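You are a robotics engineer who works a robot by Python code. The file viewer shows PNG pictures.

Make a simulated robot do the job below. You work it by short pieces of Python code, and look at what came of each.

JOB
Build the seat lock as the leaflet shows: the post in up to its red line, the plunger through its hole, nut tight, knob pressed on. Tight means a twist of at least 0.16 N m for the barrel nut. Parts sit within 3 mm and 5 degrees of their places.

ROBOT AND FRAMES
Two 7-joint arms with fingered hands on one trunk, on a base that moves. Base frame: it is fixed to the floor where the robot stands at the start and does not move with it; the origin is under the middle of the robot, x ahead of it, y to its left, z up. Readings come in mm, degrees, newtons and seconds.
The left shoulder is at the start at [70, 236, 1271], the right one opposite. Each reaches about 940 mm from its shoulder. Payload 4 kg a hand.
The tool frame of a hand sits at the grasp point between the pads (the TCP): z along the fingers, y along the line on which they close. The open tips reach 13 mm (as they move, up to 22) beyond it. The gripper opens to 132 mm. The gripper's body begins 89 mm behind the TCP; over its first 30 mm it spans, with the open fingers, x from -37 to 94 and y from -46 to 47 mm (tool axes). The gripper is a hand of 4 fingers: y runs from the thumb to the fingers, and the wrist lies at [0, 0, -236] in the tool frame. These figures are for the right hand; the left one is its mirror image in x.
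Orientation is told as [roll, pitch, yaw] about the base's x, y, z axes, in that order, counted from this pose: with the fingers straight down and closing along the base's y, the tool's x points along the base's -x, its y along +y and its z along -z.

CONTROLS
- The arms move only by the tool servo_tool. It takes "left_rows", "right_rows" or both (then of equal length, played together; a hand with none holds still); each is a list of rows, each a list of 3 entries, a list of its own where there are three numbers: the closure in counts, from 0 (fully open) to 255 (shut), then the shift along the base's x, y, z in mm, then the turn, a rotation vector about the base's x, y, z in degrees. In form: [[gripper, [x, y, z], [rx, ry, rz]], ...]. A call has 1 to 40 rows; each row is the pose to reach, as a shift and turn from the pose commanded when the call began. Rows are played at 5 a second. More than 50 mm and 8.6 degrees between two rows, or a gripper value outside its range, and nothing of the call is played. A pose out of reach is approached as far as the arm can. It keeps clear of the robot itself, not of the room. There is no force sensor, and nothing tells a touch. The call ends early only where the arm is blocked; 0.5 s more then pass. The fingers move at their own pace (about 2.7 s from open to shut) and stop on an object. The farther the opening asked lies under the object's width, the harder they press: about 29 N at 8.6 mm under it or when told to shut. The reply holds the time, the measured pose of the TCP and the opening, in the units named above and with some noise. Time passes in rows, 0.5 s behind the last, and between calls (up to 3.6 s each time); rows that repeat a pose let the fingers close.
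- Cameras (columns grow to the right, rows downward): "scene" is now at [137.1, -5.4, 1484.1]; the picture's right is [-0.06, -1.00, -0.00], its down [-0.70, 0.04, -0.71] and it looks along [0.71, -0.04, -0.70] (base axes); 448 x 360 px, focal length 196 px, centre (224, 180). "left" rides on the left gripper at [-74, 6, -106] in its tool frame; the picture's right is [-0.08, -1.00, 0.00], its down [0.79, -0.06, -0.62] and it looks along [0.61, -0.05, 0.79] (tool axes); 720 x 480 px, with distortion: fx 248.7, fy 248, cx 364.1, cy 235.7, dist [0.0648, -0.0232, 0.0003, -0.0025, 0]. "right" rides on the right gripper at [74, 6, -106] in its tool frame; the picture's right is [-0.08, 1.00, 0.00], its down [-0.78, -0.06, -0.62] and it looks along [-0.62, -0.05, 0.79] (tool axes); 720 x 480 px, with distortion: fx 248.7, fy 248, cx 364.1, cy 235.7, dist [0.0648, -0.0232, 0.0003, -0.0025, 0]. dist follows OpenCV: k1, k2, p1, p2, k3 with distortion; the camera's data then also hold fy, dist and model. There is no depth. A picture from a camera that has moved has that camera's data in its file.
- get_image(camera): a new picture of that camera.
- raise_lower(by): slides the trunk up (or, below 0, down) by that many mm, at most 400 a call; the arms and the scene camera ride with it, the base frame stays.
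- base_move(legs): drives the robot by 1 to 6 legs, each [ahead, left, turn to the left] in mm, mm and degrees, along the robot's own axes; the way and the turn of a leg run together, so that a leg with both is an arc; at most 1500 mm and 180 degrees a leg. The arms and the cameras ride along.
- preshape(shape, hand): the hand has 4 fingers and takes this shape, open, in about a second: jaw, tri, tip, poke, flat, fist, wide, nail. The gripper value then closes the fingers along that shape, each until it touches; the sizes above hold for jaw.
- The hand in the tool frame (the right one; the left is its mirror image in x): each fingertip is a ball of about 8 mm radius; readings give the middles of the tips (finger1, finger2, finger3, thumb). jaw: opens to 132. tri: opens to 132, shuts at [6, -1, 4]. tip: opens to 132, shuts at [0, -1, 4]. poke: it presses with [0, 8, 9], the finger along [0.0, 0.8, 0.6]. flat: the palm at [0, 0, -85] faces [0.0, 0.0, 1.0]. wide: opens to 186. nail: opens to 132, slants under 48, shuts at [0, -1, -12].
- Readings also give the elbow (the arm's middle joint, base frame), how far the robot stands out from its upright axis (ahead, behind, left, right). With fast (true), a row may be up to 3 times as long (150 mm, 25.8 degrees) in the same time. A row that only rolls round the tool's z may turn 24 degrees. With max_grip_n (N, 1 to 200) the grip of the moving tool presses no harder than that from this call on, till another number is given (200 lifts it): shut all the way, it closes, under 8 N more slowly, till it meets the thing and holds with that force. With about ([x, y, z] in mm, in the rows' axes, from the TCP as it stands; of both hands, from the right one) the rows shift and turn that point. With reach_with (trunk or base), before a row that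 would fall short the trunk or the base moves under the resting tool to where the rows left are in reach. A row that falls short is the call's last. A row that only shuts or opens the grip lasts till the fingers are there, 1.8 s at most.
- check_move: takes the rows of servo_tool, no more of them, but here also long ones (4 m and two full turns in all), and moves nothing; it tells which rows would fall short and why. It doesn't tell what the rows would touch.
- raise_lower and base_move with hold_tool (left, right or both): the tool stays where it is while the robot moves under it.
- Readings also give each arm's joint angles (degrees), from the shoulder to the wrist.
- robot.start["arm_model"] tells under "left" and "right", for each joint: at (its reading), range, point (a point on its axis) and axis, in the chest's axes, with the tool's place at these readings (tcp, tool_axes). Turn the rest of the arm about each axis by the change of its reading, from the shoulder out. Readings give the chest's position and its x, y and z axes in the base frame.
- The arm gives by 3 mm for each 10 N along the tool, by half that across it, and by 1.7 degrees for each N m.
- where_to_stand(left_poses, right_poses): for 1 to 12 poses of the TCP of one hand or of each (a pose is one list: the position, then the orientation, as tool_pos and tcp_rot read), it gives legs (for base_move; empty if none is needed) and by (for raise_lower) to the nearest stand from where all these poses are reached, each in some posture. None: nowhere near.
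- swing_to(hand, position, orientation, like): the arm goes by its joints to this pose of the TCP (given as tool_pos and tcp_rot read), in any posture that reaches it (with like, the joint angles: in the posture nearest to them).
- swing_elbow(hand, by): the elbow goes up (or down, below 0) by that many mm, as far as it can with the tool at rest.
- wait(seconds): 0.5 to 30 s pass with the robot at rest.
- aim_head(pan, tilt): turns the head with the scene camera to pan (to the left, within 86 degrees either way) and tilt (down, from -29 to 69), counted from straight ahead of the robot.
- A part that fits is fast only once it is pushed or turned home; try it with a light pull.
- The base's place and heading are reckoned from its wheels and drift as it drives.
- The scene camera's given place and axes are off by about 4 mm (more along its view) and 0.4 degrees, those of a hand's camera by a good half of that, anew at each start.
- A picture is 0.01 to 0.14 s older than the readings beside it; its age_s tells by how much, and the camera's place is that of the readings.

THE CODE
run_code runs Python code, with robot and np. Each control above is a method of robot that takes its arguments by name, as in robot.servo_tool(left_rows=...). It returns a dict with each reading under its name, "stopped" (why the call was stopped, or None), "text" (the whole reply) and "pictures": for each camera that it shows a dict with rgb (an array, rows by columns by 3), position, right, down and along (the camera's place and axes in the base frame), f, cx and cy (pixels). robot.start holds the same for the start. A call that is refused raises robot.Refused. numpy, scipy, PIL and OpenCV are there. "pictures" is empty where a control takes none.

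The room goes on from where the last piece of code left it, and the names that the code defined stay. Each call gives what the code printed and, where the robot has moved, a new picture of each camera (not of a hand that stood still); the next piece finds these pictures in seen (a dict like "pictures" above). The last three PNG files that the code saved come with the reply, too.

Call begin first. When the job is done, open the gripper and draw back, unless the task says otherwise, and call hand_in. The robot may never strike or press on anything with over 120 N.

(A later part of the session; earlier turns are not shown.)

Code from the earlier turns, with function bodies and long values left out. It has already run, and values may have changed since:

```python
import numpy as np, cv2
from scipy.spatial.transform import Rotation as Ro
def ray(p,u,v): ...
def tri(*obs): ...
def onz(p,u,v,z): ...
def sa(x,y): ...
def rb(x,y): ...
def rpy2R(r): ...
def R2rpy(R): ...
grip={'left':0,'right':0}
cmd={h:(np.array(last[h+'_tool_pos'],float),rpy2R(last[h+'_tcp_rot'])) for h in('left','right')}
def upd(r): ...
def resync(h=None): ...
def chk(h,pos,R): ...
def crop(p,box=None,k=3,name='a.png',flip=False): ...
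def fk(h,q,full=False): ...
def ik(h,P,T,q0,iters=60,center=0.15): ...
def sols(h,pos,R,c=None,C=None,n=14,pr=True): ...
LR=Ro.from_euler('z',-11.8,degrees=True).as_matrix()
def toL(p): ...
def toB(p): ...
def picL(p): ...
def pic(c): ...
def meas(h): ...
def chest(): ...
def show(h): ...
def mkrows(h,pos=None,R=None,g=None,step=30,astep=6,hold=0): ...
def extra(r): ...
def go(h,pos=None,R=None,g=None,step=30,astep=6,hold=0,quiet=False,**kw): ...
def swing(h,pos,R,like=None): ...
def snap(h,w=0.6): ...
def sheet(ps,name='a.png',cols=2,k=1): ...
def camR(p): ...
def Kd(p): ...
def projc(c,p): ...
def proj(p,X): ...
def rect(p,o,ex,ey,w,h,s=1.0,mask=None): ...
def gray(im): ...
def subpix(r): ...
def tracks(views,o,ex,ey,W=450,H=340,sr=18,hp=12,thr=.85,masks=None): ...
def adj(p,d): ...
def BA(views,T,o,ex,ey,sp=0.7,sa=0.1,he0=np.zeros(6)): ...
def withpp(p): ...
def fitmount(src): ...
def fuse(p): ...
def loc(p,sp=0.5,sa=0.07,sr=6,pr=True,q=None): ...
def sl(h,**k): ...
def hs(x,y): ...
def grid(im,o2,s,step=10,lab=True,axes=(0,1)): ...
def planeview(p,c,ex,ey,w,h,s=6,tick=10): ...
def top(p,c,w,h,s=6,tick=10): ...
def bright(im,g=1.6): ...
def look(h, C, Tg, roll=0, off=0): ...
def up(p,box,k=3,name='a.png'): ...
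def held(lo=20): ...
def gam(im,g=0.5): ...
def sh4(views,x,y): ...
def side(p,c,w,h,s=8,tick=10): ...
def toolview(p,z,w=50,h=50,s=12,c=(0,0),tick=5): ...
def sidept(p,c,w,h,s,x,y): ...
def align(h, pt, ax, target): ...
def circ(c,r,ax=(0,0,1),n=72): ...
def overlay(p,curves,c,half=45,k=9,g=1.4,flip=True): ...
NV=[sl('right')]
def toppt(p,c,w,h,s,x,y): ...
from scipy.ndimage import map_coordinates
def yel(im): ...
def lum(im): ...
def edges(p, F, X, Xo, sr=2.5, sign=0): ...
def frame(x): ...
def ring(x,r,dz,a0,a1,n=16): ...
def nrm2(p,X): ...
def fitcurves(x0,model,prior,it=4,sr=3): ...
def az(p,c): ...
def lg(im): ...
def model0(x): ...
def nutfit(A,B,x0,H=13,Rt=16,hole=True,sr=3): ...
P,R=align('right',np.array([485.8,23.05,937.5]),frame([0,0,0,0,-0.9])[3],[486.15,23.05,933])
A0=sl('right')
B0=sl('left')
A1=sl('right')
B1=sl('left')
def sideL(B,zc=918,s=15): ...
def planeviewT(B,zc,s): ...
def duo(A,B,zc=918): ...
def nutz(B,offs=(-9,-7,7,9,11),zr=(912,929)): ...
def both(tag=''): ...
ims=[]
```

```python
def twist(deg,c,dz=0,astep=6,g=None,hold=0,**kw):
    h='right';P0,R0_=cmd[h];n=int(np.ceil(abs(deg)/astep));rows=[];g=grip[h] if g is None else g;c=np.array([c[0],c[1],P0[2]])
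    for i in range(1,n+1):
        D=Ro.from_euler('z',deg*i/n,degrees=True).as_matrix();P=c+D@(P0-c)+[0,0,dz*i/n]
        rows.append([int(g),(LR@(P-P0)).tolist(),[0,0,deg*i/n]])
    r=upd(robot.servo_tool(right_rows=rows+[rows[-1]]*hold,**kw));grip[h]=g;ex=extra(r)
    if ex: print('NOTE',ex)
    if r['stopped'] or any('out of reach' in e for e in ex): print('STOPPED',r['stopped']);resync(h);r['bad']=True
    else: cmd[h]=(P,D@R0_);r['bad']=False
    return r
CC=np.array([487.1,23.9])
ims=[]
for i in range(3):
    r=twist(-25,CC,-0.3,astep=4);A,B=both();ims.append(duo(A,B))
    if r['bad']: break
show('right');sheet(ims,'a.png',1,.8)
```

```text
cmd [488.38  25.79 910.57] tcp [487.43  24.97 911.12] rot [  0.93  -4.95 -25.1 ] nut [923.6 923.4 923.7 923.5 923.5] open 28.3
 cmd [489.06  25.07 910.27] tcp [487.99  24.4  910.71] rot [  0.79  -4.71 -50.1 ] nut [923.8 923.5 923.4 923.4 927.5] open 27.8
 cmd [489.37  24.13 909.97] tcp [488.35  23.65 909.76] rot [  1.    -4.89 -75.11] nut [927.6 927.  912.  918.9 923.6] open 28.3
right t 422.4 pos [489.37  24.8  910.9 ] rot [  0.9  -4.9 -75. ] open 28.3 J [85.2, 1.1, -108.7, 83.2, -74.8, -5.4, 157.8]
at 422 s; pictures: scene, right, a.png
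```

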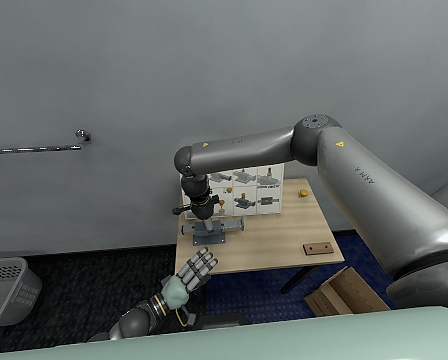

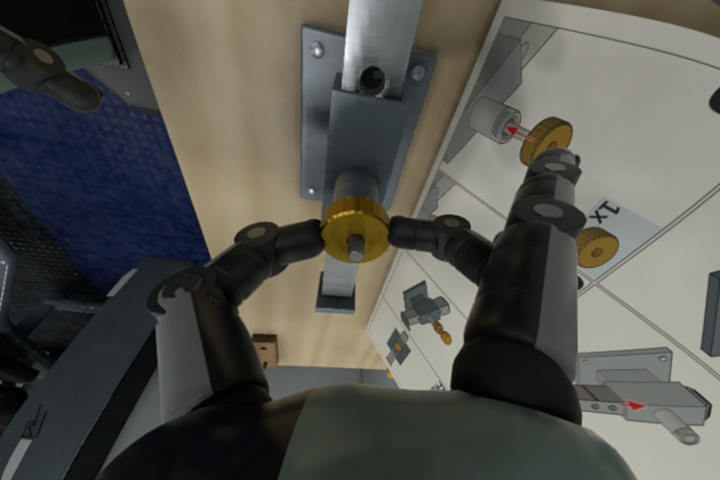

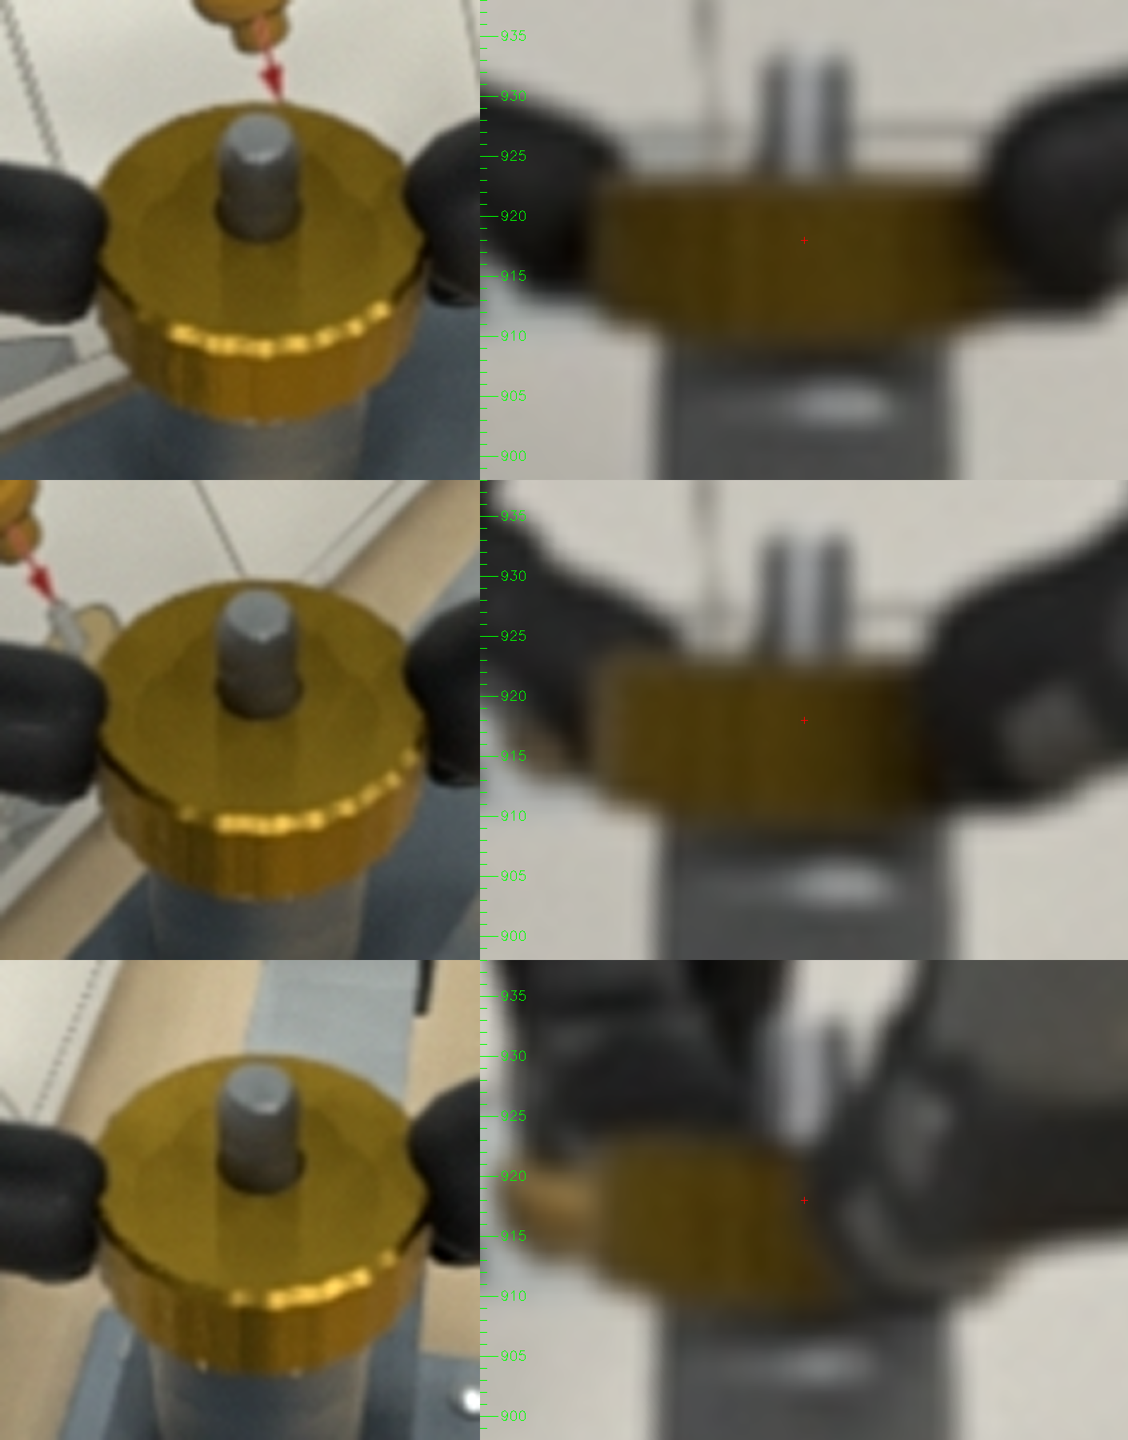

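```python
go('right',cmd['right'][0]+[0,0,1.0],g=150,hold=4)
go('right',[487,24,955],step=8)
go('right',[487,24,955],[0,-0.3,0.3],astep=8)
upd(robot.preshape(shape='tip',hand='right'));grip['right']=0
go('right',g=160,hold=3)
A,B=both();sheet([np.hstack([overlay(A,[],[486,23,920],g=1.3,half=50,k=6),sideL(B)])],'a.png',1)
```

```text
right t 423.8 pos [489.89  26.23 910.2 ] rot [  0.9  -4.9 -75.1] open 52.7 J [85.2, 1.0, -108.7, 83.0, -74.9, -5.3, 157.7]
right t 425.5 pos [485.45  25.   955.1 ] rot [  0.9  -4.9 -75.1] open 54.4 J [92.7, 1.2, -110.7, 88.6, -73.8, 0.8, 162.3]
right t 427.8 pos [487.51  24.92 956.6 ] rot [-0.2  0.1  0.1] open 54.4 J [99.4, 1.8, -119.6, 91.8, -60.6, 8.4, 89.5]
right t 431.6 pos [487.27  25.07 956.5 ] rot [-0.3  0.1 -0. ] open 48.8 J [99.3, 1.8, -119.6, 91.7, -60.7, 8.4, 89.7]
 cmd [487.  24. 955.] tcp [486.22  23.97 954.78] rot [-0.27  0.18 -0.04] nut [923.3 923.5 921.1 923.8 923.5] open 48.8
at 432 s; pictures: scene, right, a.png
```

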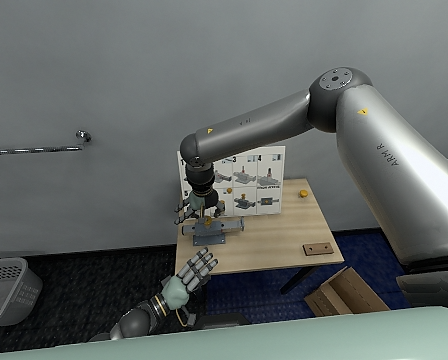

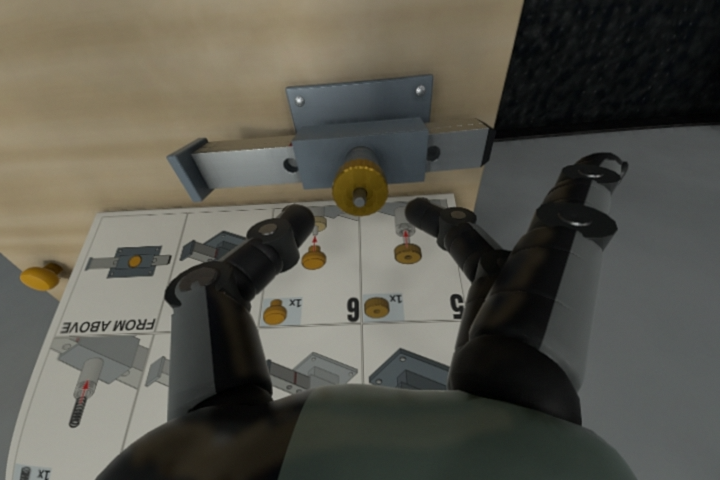

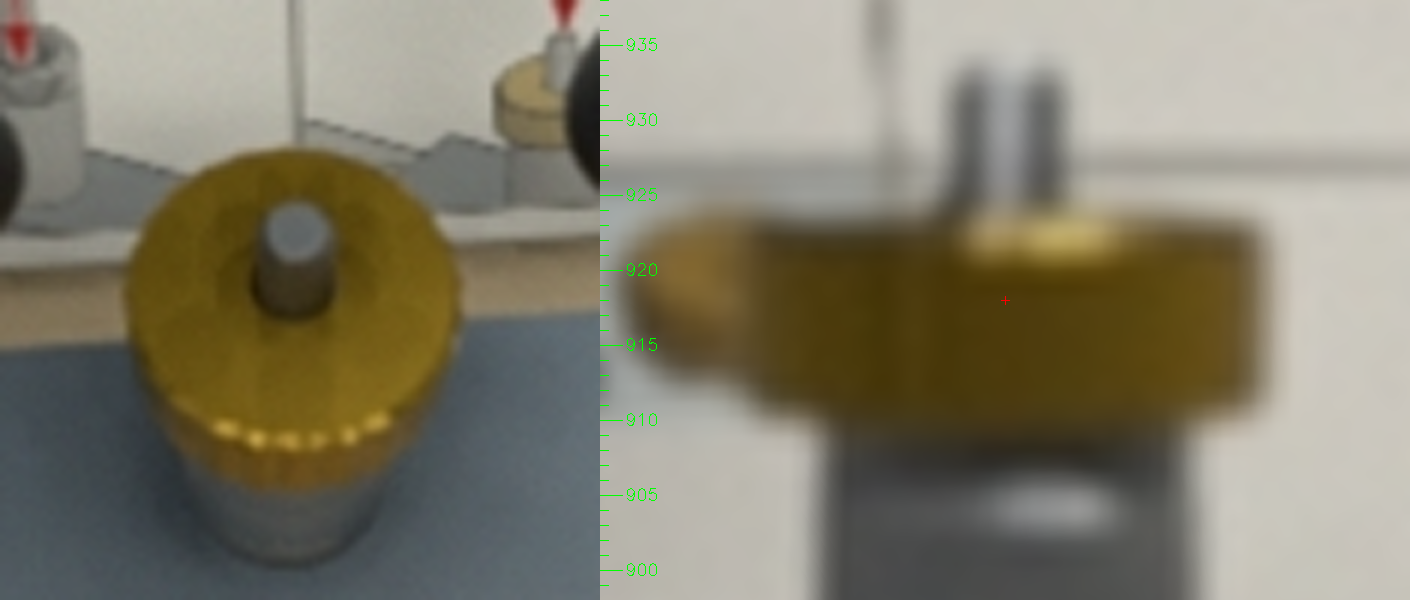

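```python
cmd['right']=(A['tv'].copy(),A['Rv'].copy())
AX=np.array([486.15,23.1])
def pose_on(yaw,z):
    R=rpy2R([0,0,yaw]);return np.array([AX[0],AX[1],z])+0.8*R[:,1],R
def ntop(B):
    v=nutz(B,offs=(-8,-6,12,13,14),zr=(908,926));return v
go('right',*pose_on(100,950),astep=8)
go('right',*pose_on(100,922.5),step=6)
A,B=both('open');ims=[duo(A,B)]
go('right',g=255,hold=3,max_grip_n=10,quiet=True)
go('right',cmd['right'][0]+[0,0,-1.0],quiet=True)
A,B=both('shut')
r=twist(-100,AX,-0.5);A,B=both();ims.append(duo(A,B));print(A['tips'])
r=twist(-80,AX,-0.4);A,B=both();ims.append(duo(A,B));show('right')
sheet(ims,'a.png',1,.8)
```

```text
right t 435.3 pos [486.57  24.01 951.4 ] rot [  0.3  -0.6 100.4] open 48.9 J [104.9, -1.1, -127.9, 93.7, -50.6, 12.8, -6.1]
right t 436.7 pos [485.73  24.14 923.  ] rot [  0.4  -0.3 100.1] open 48.9 J [101.6, -2.2, -129.4, 91.3, -49.6, 11.0, -6.7]
open cmd [485.36  22.96 922.5 ] tcp [484.38  22.5  922.53] rot [  0.4   -0.17 100.09] nut [921.9 921.9 924.  912.  913.9] open 48.9
shut cmd [485.36  22.96 921.5 ] tcp [484.87  22.6  921.96] rot [  0.39  -0.16 100.12] nut [921.1 921.7 913.8 913.7 913.9] open 30.2
 cmd [486.15  23.9  921.  ] tcp [485.58  23.94 921.4 ] rot [ 0.14 -0.18  0.19] nut [922.8 923.  923.3 923.2 923. ] open 29.9
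[[ 22.8  79.1   3. ]
 [  0.1  22.1   5.3]
 [-22.7  78.4   2.6]
 [ -0.2 -23.5   3.1]]
 cmd [486.94  23.24 920.6 ] tcp [487.    23.75 920.95] rot [ -0.06  -0.48 -80.05] nut [921.6 921.5 912.  912.  912. ] open 29.9
right t 449.2 pos [487.64  25.76 922.1 ] rot [ -0.2  -0.5 -80. ] open 29.9 J [83.3, 5.4, -104.2, 84.9, -75.0, -5.5, 159.7]
at 449 s; pictures: scene, right, a.png
```

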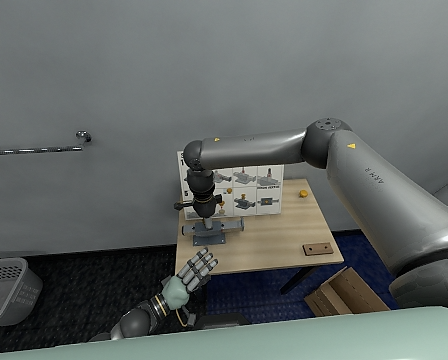

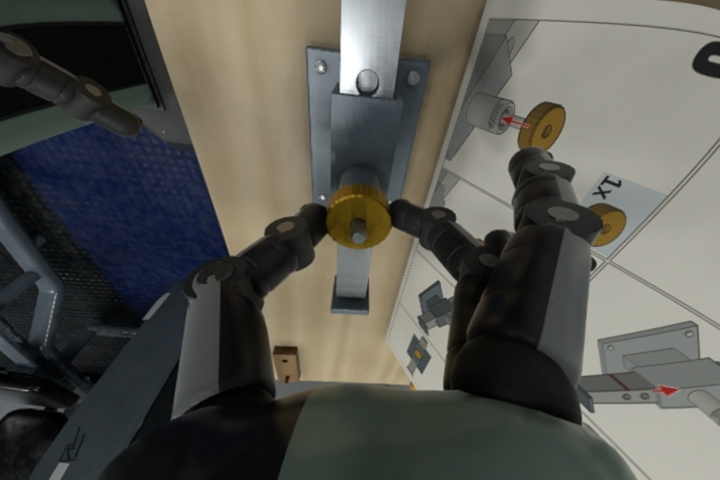

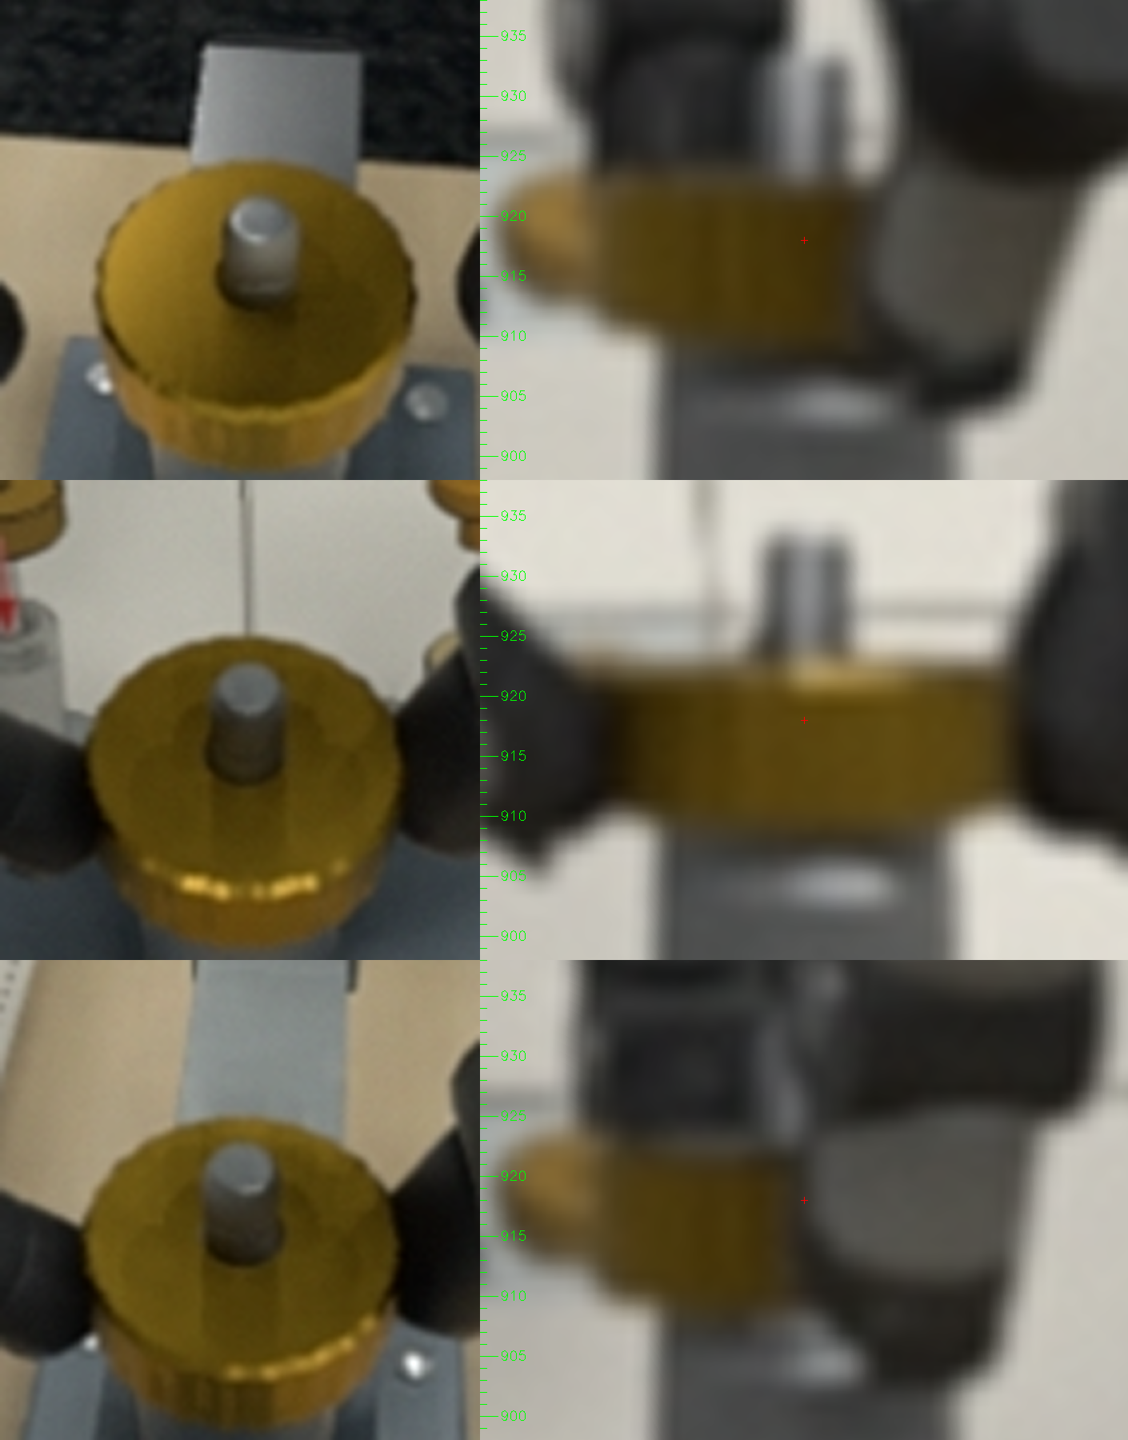

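```python
def lr(): return loc(snap('right'),pr=False)
LOG=[]
def release_measure():
    A=lr();y1=R2rpy(A['Rv'])[2];r1=R2rpy(A['R'])[2]
    go('right',g=160,hold=3,quiet=True)
    A2=lr();y2=R2rpy(A2['Rv'])[2];r2=R2rpy(A2['R'])[2]
    z=cmd['right'][0][2];yaw=R2rpy(cmd['right'][1])[2]
    twist(-yaw,AX,0,astep=8)
    A3=lr();B=loc(snap('left',0),pr=False);v=ntop(B)
    print('wind-up vis %.2f read %.2f'%(y1-y2,r1-r2),'open',A['open'],'tips',A['tips'][[1,3]].tolist(),'| nut',v,'tcp',A3['tv'])
    return np.median(v),A3,B
def stroke(zt,y0=130,y1=-80,F=10,pitch=2.0,press=0.8):
    yaw=R2rpy(cmd['right'][1])[2]
    zc=zt-0.6-6.2+5.6
    twist(y0-yaw,AX,0,astep=8)
    go('right',*pose_on(y0,zc),quiet=True,step=3)
    go('right',g=255,hold=3,max_grip_n=F,quiet=True)
    go('right',cmd['right'][0]+[0,0,-press],quiet=True)
    d=(y1-y0)/2
    for k in range(2):
        r=twist(d,AX,pitch*d/360,astep=7)
        if r['bad']: return False
    return True
zt,A,B=release_measure();ims=[duo(A,B)]
for i in range(2):
    if not stroke(zt): break
    zt,A,B=release_measure();ims.append(duo(A,B))
sheet(ims,'a.png',1,.8)
```

```text
wind-up vis 0.08 read 0.20 open 29.9 tips [[0.1, 22.1, 5.3], [-0.2, -24.3, 3.0]] | nut [922.6 923.1 922.9 922.7 922.4] tcp [485.93  24.09 920.23]
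wind-up vis -0.04 read 0.00 open 28.9 tips [[0.2, 21.7, 4.9], [0.5, -25.1, 3.4]] | nut [921.8 922.5 921.9 921.8 921.7] tcp [485.4   23.62 918.75]
wind-up vis -0.16 read -0.10 open 28.7 tips [[-0.8, 21.8, 5.3], [0.2, -24.0, 4.8]] | nut [920.9 921.5 920.9 920.8 920.8] tcp [486.36  23.28 917.93]
at 496 s; pictures: scene, right, a.png
```

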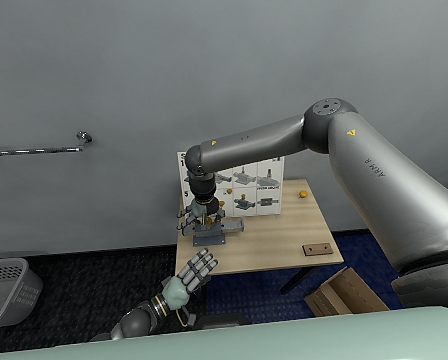

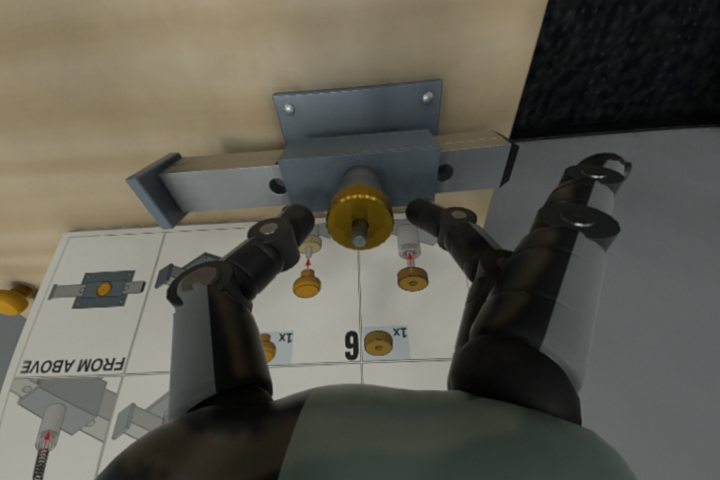

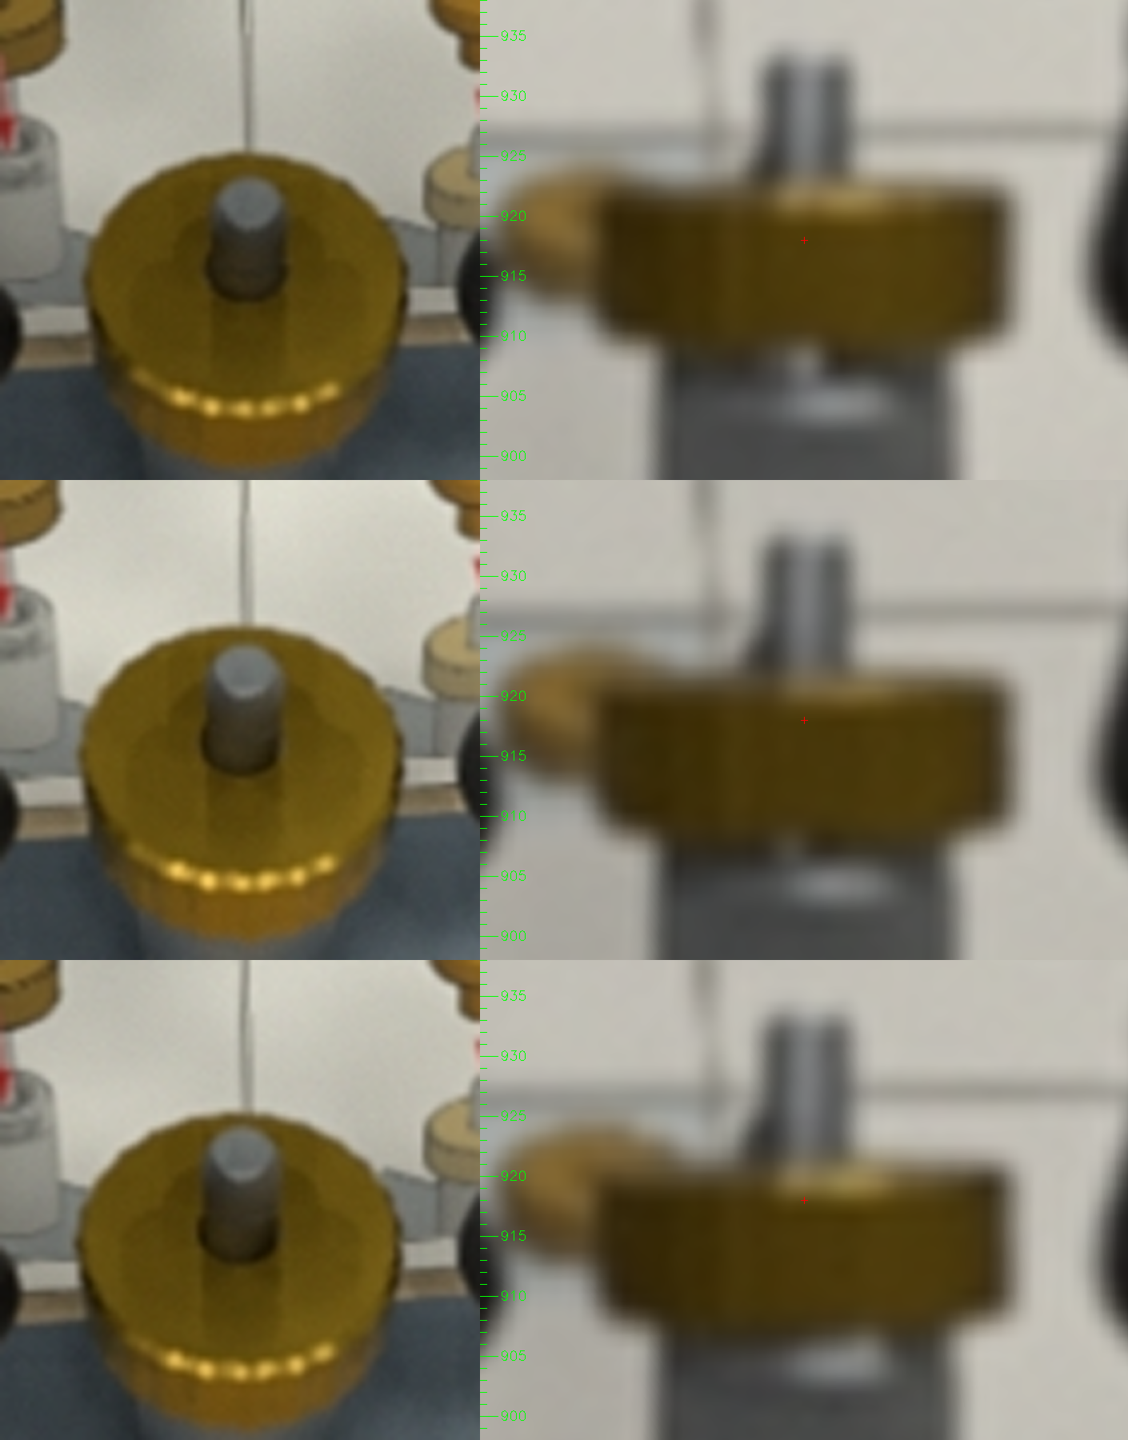

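```python
ims=[]
for i in range(4):
    z0=zt
    if not stroke(zt,pitch=1.5,press=0.4): break
    zt,A,B=release_measure();ims.append(duo(A,B))
    if z0-zt<0.55: break
sheet(ims,'a.png',1,.6)
```

```text
wind-up vis -0.14 read -0.30 open 29.2 tips [[0.0, 22.2, 5.5], [-0.3, -24.3, 3.6]] | nut [918.8 918.9 920.1 920.  919.8] tcp [485.97  23.31 918.21]
wind-up vis -0.19 read 0.00 open 29.9 tips [[0.1, 20.8, 5.5], [-0.6, -25.2, 4.2]] | nut [919.3 919.6 919.5 919.4 919.3] tcp [486.07  23.21 916.94]
at 535 s; pictures: scene, a.png
```

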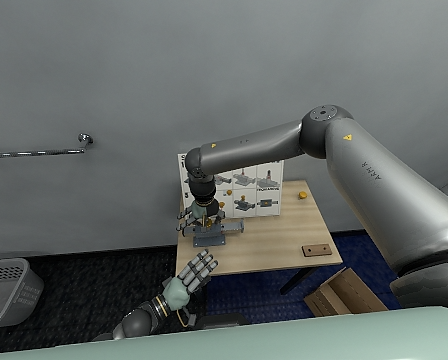

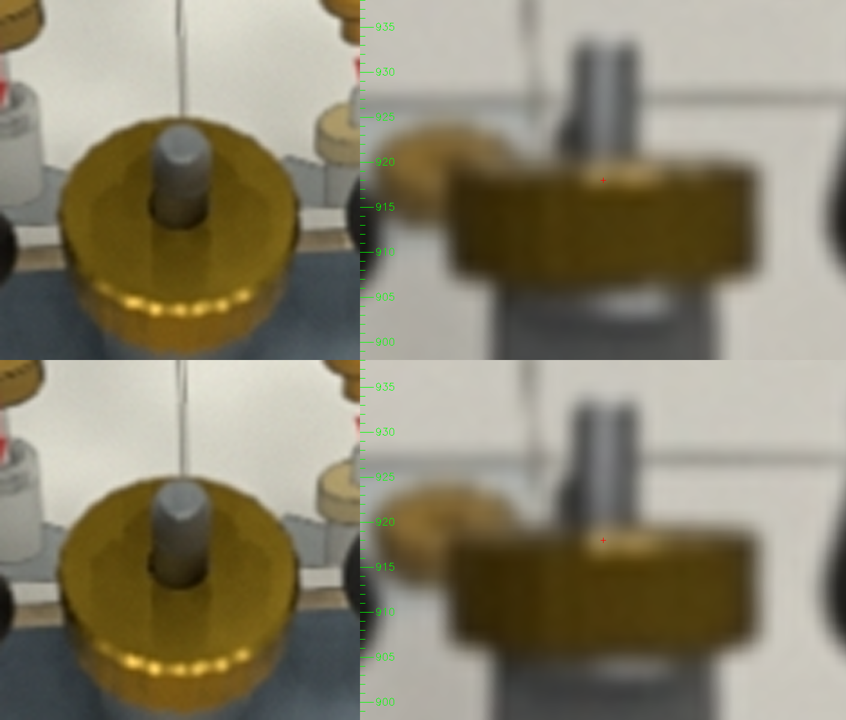

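```python
def ntop(B):
    c=np.array([486.15,23.1,0]);d=c-B['position'];d[2]=0;d/=np.linalg.norm(d);e=np.array([d[1],-d[0],0]);L=lum(B['rgb'])
    z=np.arange(895,926,.02);v=0
    for o in np.arange(13.5,15.6,.25):
        uv=proj(B,c+e*o+z[:,None]*np.array([0,0,1.]));v=v+map_coordinates(L,[uv[:,1],uv[:,0]],order=3)
    th=(v.min()+np.median(v[z>922]))/2;ii=np.where(v<th)[0];t,b=z[ii.max()],z[ii.min()]
    return np.round([t,b+12.8],2)
print(ntop(B));zt=np.median(ntop(B))
ims=[]
for i in range(4):
    z0=zt
    if not stroke(zt,pitch=1.5,press=0.4): break
    zt,A,B=release_measure();ims.append(duo(A,B))
    if z0-zt<0.45: break
sheet(ims,'a.png',1,.6)
```

```text
[919.06 918.62]
wind-up vis -0.18 read -0.30 open 28.6 tips [[0.0, 21.6, 4.9], [-0.2, -24.0, 4.3]] | nut [918.14 917.8 ] tcp [486.    23.9  916.55]
wind-up vis 0.00 read -0.00 open 29.5 tips [[-0.2, 21.2, 5.5], [0.6, -24.6, 2.9]] | nut [917.5  917.18] tcp [486.59  23.68 916.19]
wind-up vis -0.11 read -0.10 open 30.9 tips [[0.2, 22.3, 3.3], [0.0, -23.8, 2.9]] | nut [917.48 917.2 ] tcp [486.15  23.89 915.61]
at 596 s; pictures: scene, a.png
```

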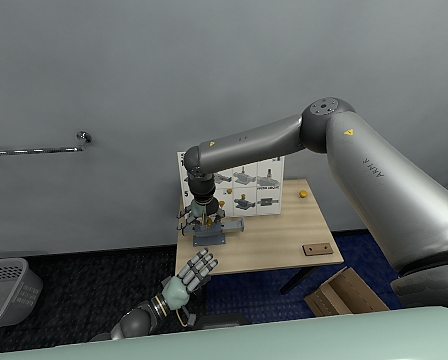

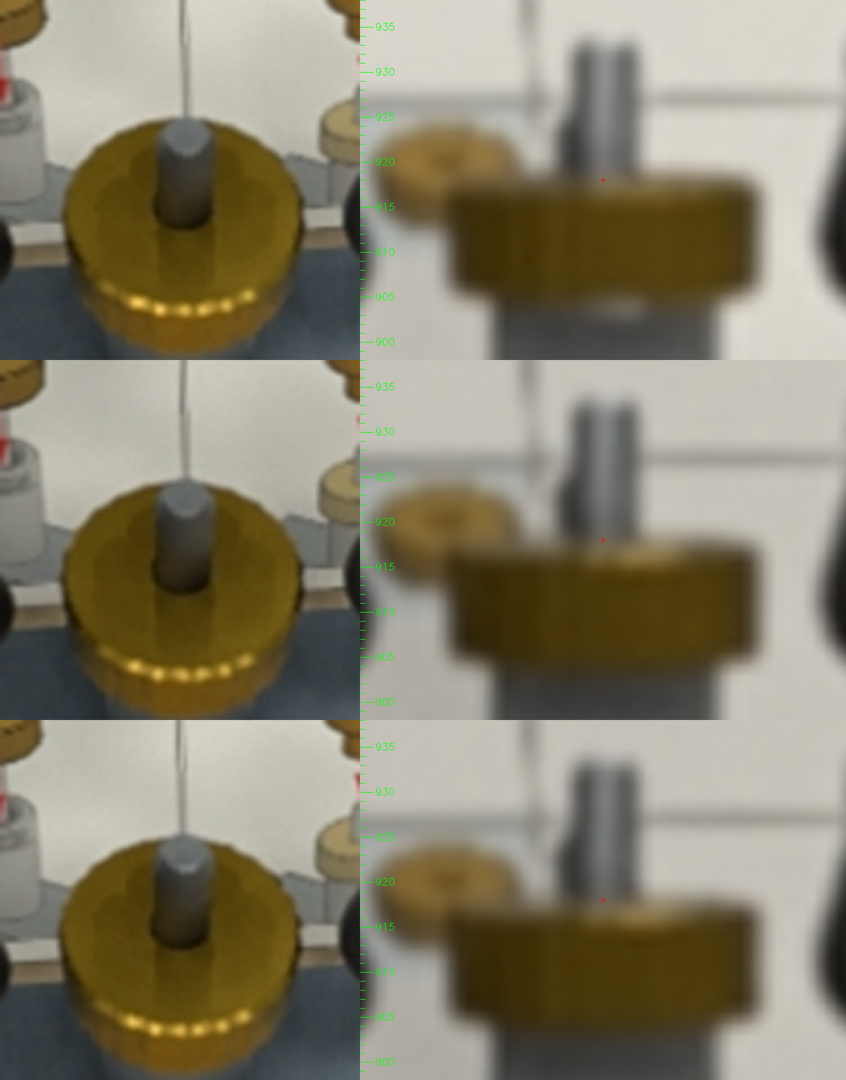

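```python
def unwrap(A,r=17.,z0=916,z1=905.5,s=8):
    a=az(A,[*AX,0]);t=np.radians(np.arange(-70,70,.25)+round(a/90)*90);z=np.arange(z0+2,z1,-1/s)
    X=np.stack(np.broadcast_arrays(AX[0]+r*np.cos(t)[None],AX[1]+r*np.sin(t)[None],z[:,None]),-1);uv=proj(A,X).astype(np.float32)
    return bright(cv2.remap(A['rgb'],uv[...,0],uv[...,1],cv2.INTER_CUBIC),1.8)
def lagrun(F,y0=30,y1=-30,n=4,zc=916.3):
    go('right',*pose_on(y0+8,zc),quiet=True,astep=8);go('right',*pose_on(y0,zc),quiet=True)
    if F: go('right',g=255,hold=4,max_grip_n=F,quiet=True)
    out=[];pics=[]
    for k in range(n+1):
        if k: twist((y1-y0)/n,AX,0,astep=4)
        rr=R2rpy(meas('right')[1])[2];A=loc(snap('right',0),pr=False);yc=R2rpy(cmd['right'][1])[2];pics.append(A)
        out.append([yc,rr-yc,R2rpy(A['Rv'])[2]-yc,A['open']])
    if F:
        A=loc(snap('right',2),pr=False);out.append([yc,R2rpy(A['R'])[2]-yc,R2rpy(A['Rv'])[2]-yc,A['open']]);print(A['tips'][[1,3]])
        go('right',g=160,hold=3,quiet=True);A=lr();out.append([yc,R2rpy(A['R'])[2]-yc,R2rpy(A['Rv'])[2]-yc,A['open']])
    print(F);print(np.array(out));go('right',*pose_on(0,zc),quiet=True);return pics
U0=lr();p0=lagrun(0);U1=lr();p1=lagrun(18);U2=lr();print(ntop(loc(snap('left',0),pr=False)))
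sheet([unwrap(u) for u in(U0,U1,U2)],'a.png',1,2)
sheet([p['rgb'][170:270,300:420] for p in p1]+[U2['rgb'][170:270,300:420]],'b.png',3,4.5)
```

```text
0
[[ 30.     0.4    0.74  49.3 ]
 [ 15.     0.3    0.4   49.3 ]
 [ -0.     0.     0.1   49.3 ]
 [-15.     0.2    0.48  49.3 ]
 [-30.     0.3    0.18  49.3 ]]
[[  0.2  21.2   5.2]
 [  0.6 -23.6   3.1]]
18
[[ 30.     0.2    0.25  29.6 ]
 [ 15.     0.5    1.14  29.5 ]
 [ -0.     0.5    0.52  29.1 ]
 [-15.     0.5    0.71  29.3 ]
 [-30.     0.5    0.87  28.8 ]
 [-30.     0.4    0.37  28.8 ]
 [-30.     0.4    0.27  51.1 ]]
[917.54 917.24]
at 621 s; pictures: scene, a.png, b.png
```

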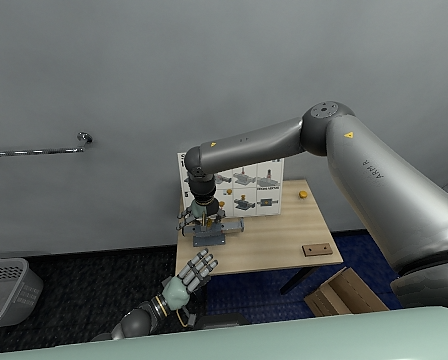

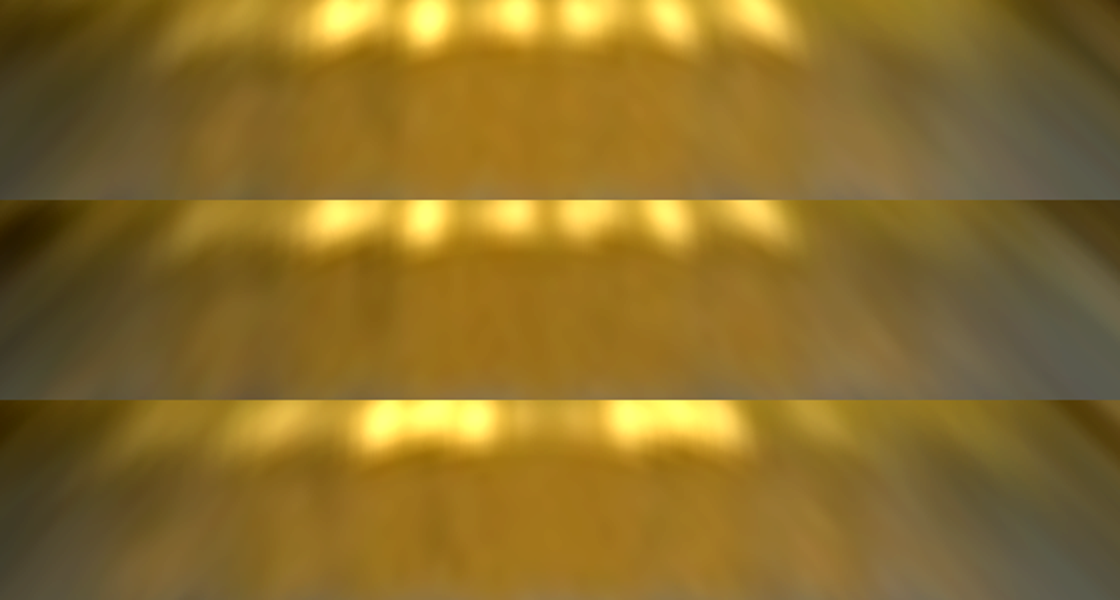

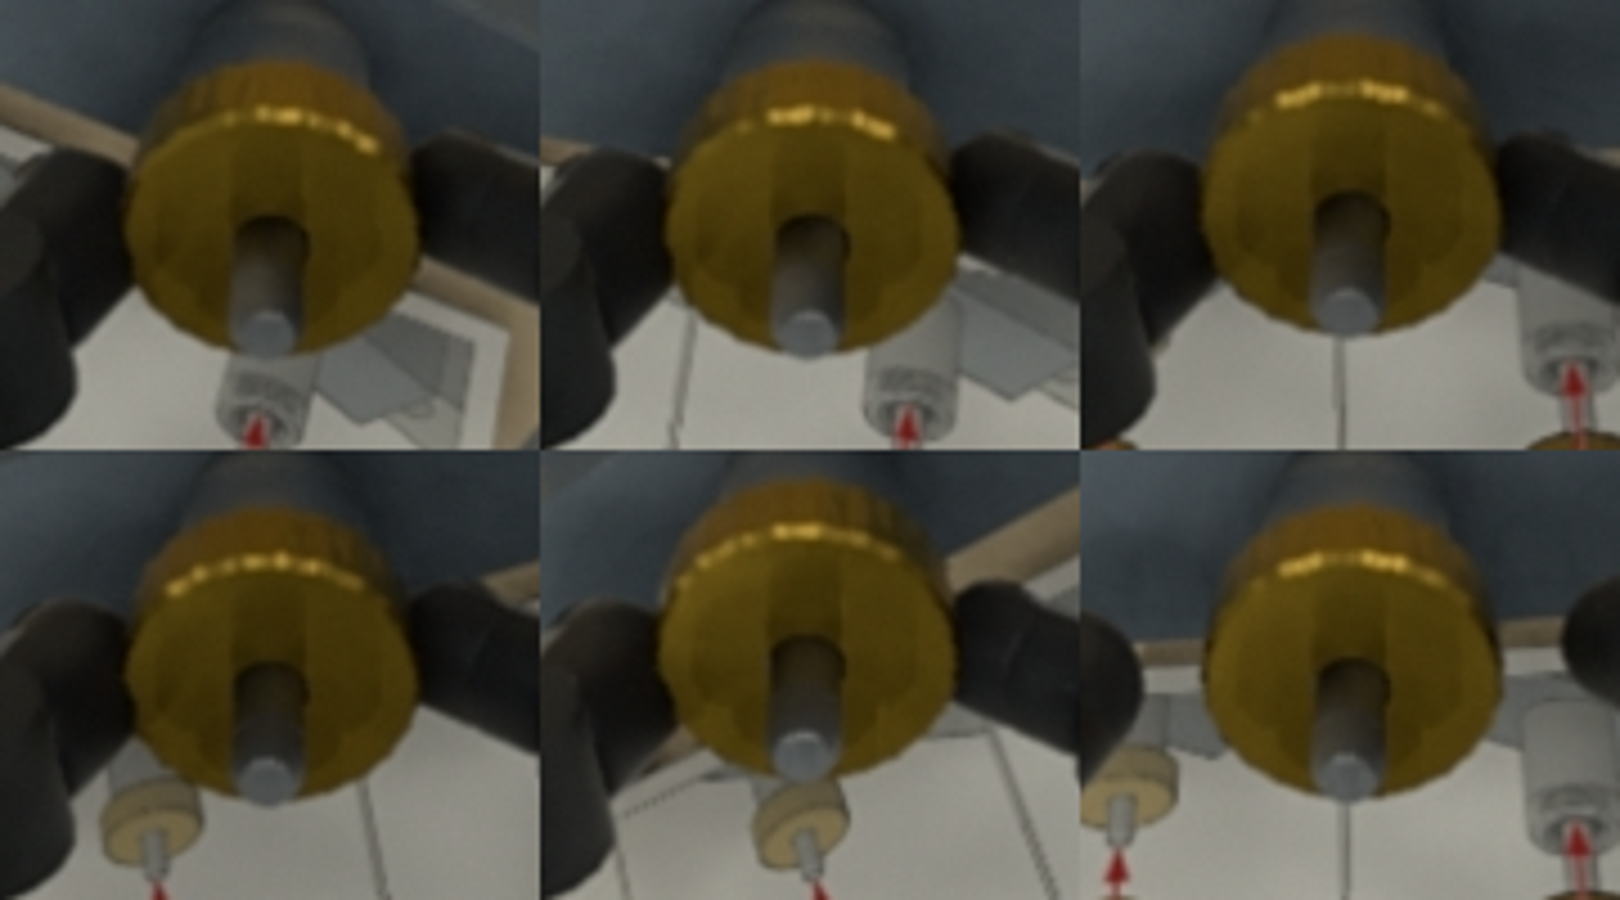

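```python
p2=lagrun(200,y0=35,y1=-35,n=7);U3=lr();print(ntop(loc(snap('left',0),pr=False)))
sheet([unwrap(u) for u in(U1,U2,U3)],'a.png',1,2)
sheet([p['rgb'][170:270,300:420] for p in p2]+[U3['rgb'][170:270,300:420]],'b.png',3,4)
```

```text
[[ -0.6  18.7   3.1]
 [  0.  -23.1   2.4]]
200
[[ 35.     0.     0.07  30.9 ]
 [ 25.     0.6    0.56  30.8 ]
 [ 15.     0.4    0.76  30.7 ]
 [  5.     0.4    0.59  30.2 ]
 [ -5.     1.     1.8   29.8 ]
 [-15.     0.9    1.15  29.8 ]
 [-25.     0.9    0.95  29.  ]
 [-35.     1.     1.09  28.7 ]
 [-35.     0.7    0.66  28.1 ]
 [-35.     0.3    0.21  49.2 ]]
[917.5 917.3]
at 639 s; pictures: scene, a.png, b.png
```

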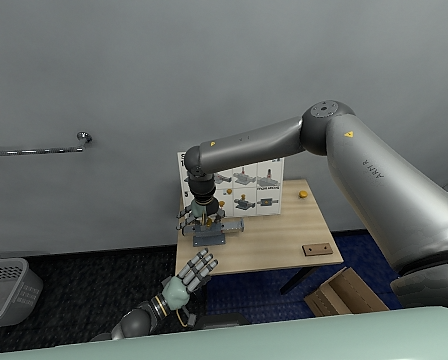

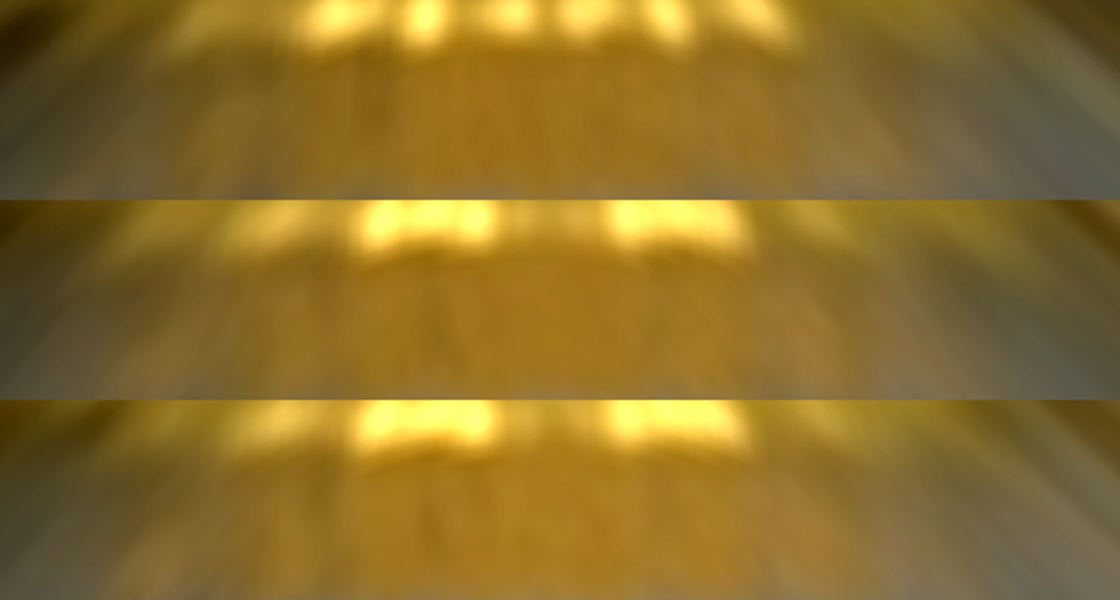

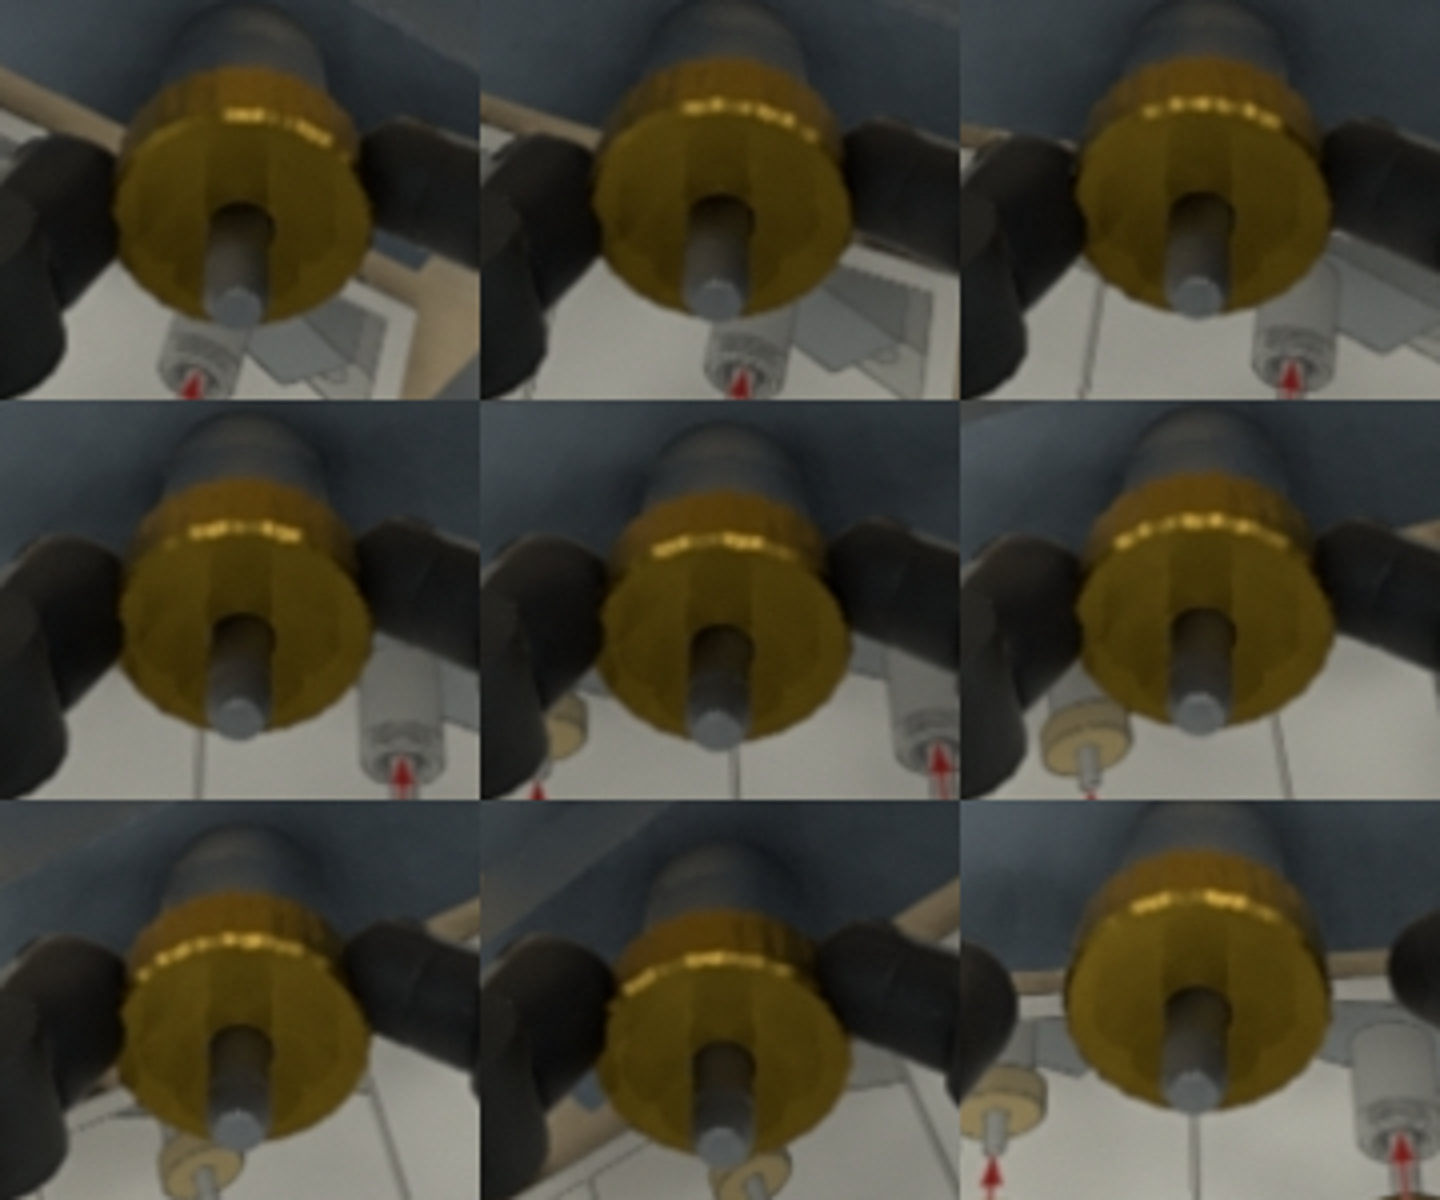

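```python
go('right',[486,24,965],[0,0,0],step=10)
go('right',[480,-250,950],g=150,step=30)
go('right',[560,-430,900],[0,0,45],step=25)
go('right',[641.5,-428,865],step=15)
A1=sl('right')
def knobfit(views,x0):
    def model(x):
        y=[x[0],x[1],x[2],0,0];l=[]
        for p in views:
            a=az(p,y);l+=[(p,yel(p['rgb']),ring(y,x[3],0,a+130,a+230),5)]
        return l
    return fitcurves(x0,model,[2,2,2,1])
sheet([top(p,[641.8,-427.6,827],50,50,12) for p in (NV[1],NV[2],A1)],'a.png',3)
```

```text
right t 640.7 pos [486.52  23.28 965.5 ] rot [-0.  -0.2  0.1] open 49.2 J [95.6, 4.2, -113.5, 91.4, -66.7, 4.8, 86.9]
right t 643.8 pos [ 478.92 -250.35  950.8 ] rot [ 0.  -0.1  0.1] open 53.1 J [100.5, 44.2, -124.4, 109.6, -62.0, -1.7, 62.7]
right t 646.7 pos [ 560.99 -430.99  900.2 ] rot [ 0.1 -0.1 45.3] open 53.1 J [93.9, 49.7, -127.5, 76.9, -56.4, 9.9, -15.9]
right t 648.5 pos [ 641.51 -428.16  865.3 ] rot [ 0.1 -0.1 45.3] open 53.1 J [83.1, 31.7, -127.4, 43.4, -55.0, 24.0, -23.9]
loc right n 56 res 0.15 d [ 0.33  0.43 -0.61  0.08  0.04 -0.02] tcp [ 640.7  -428.42  864.79] rot [ 0.14 -0.01 45.28]
at 649 s; pictures: scene, right, a.png
```

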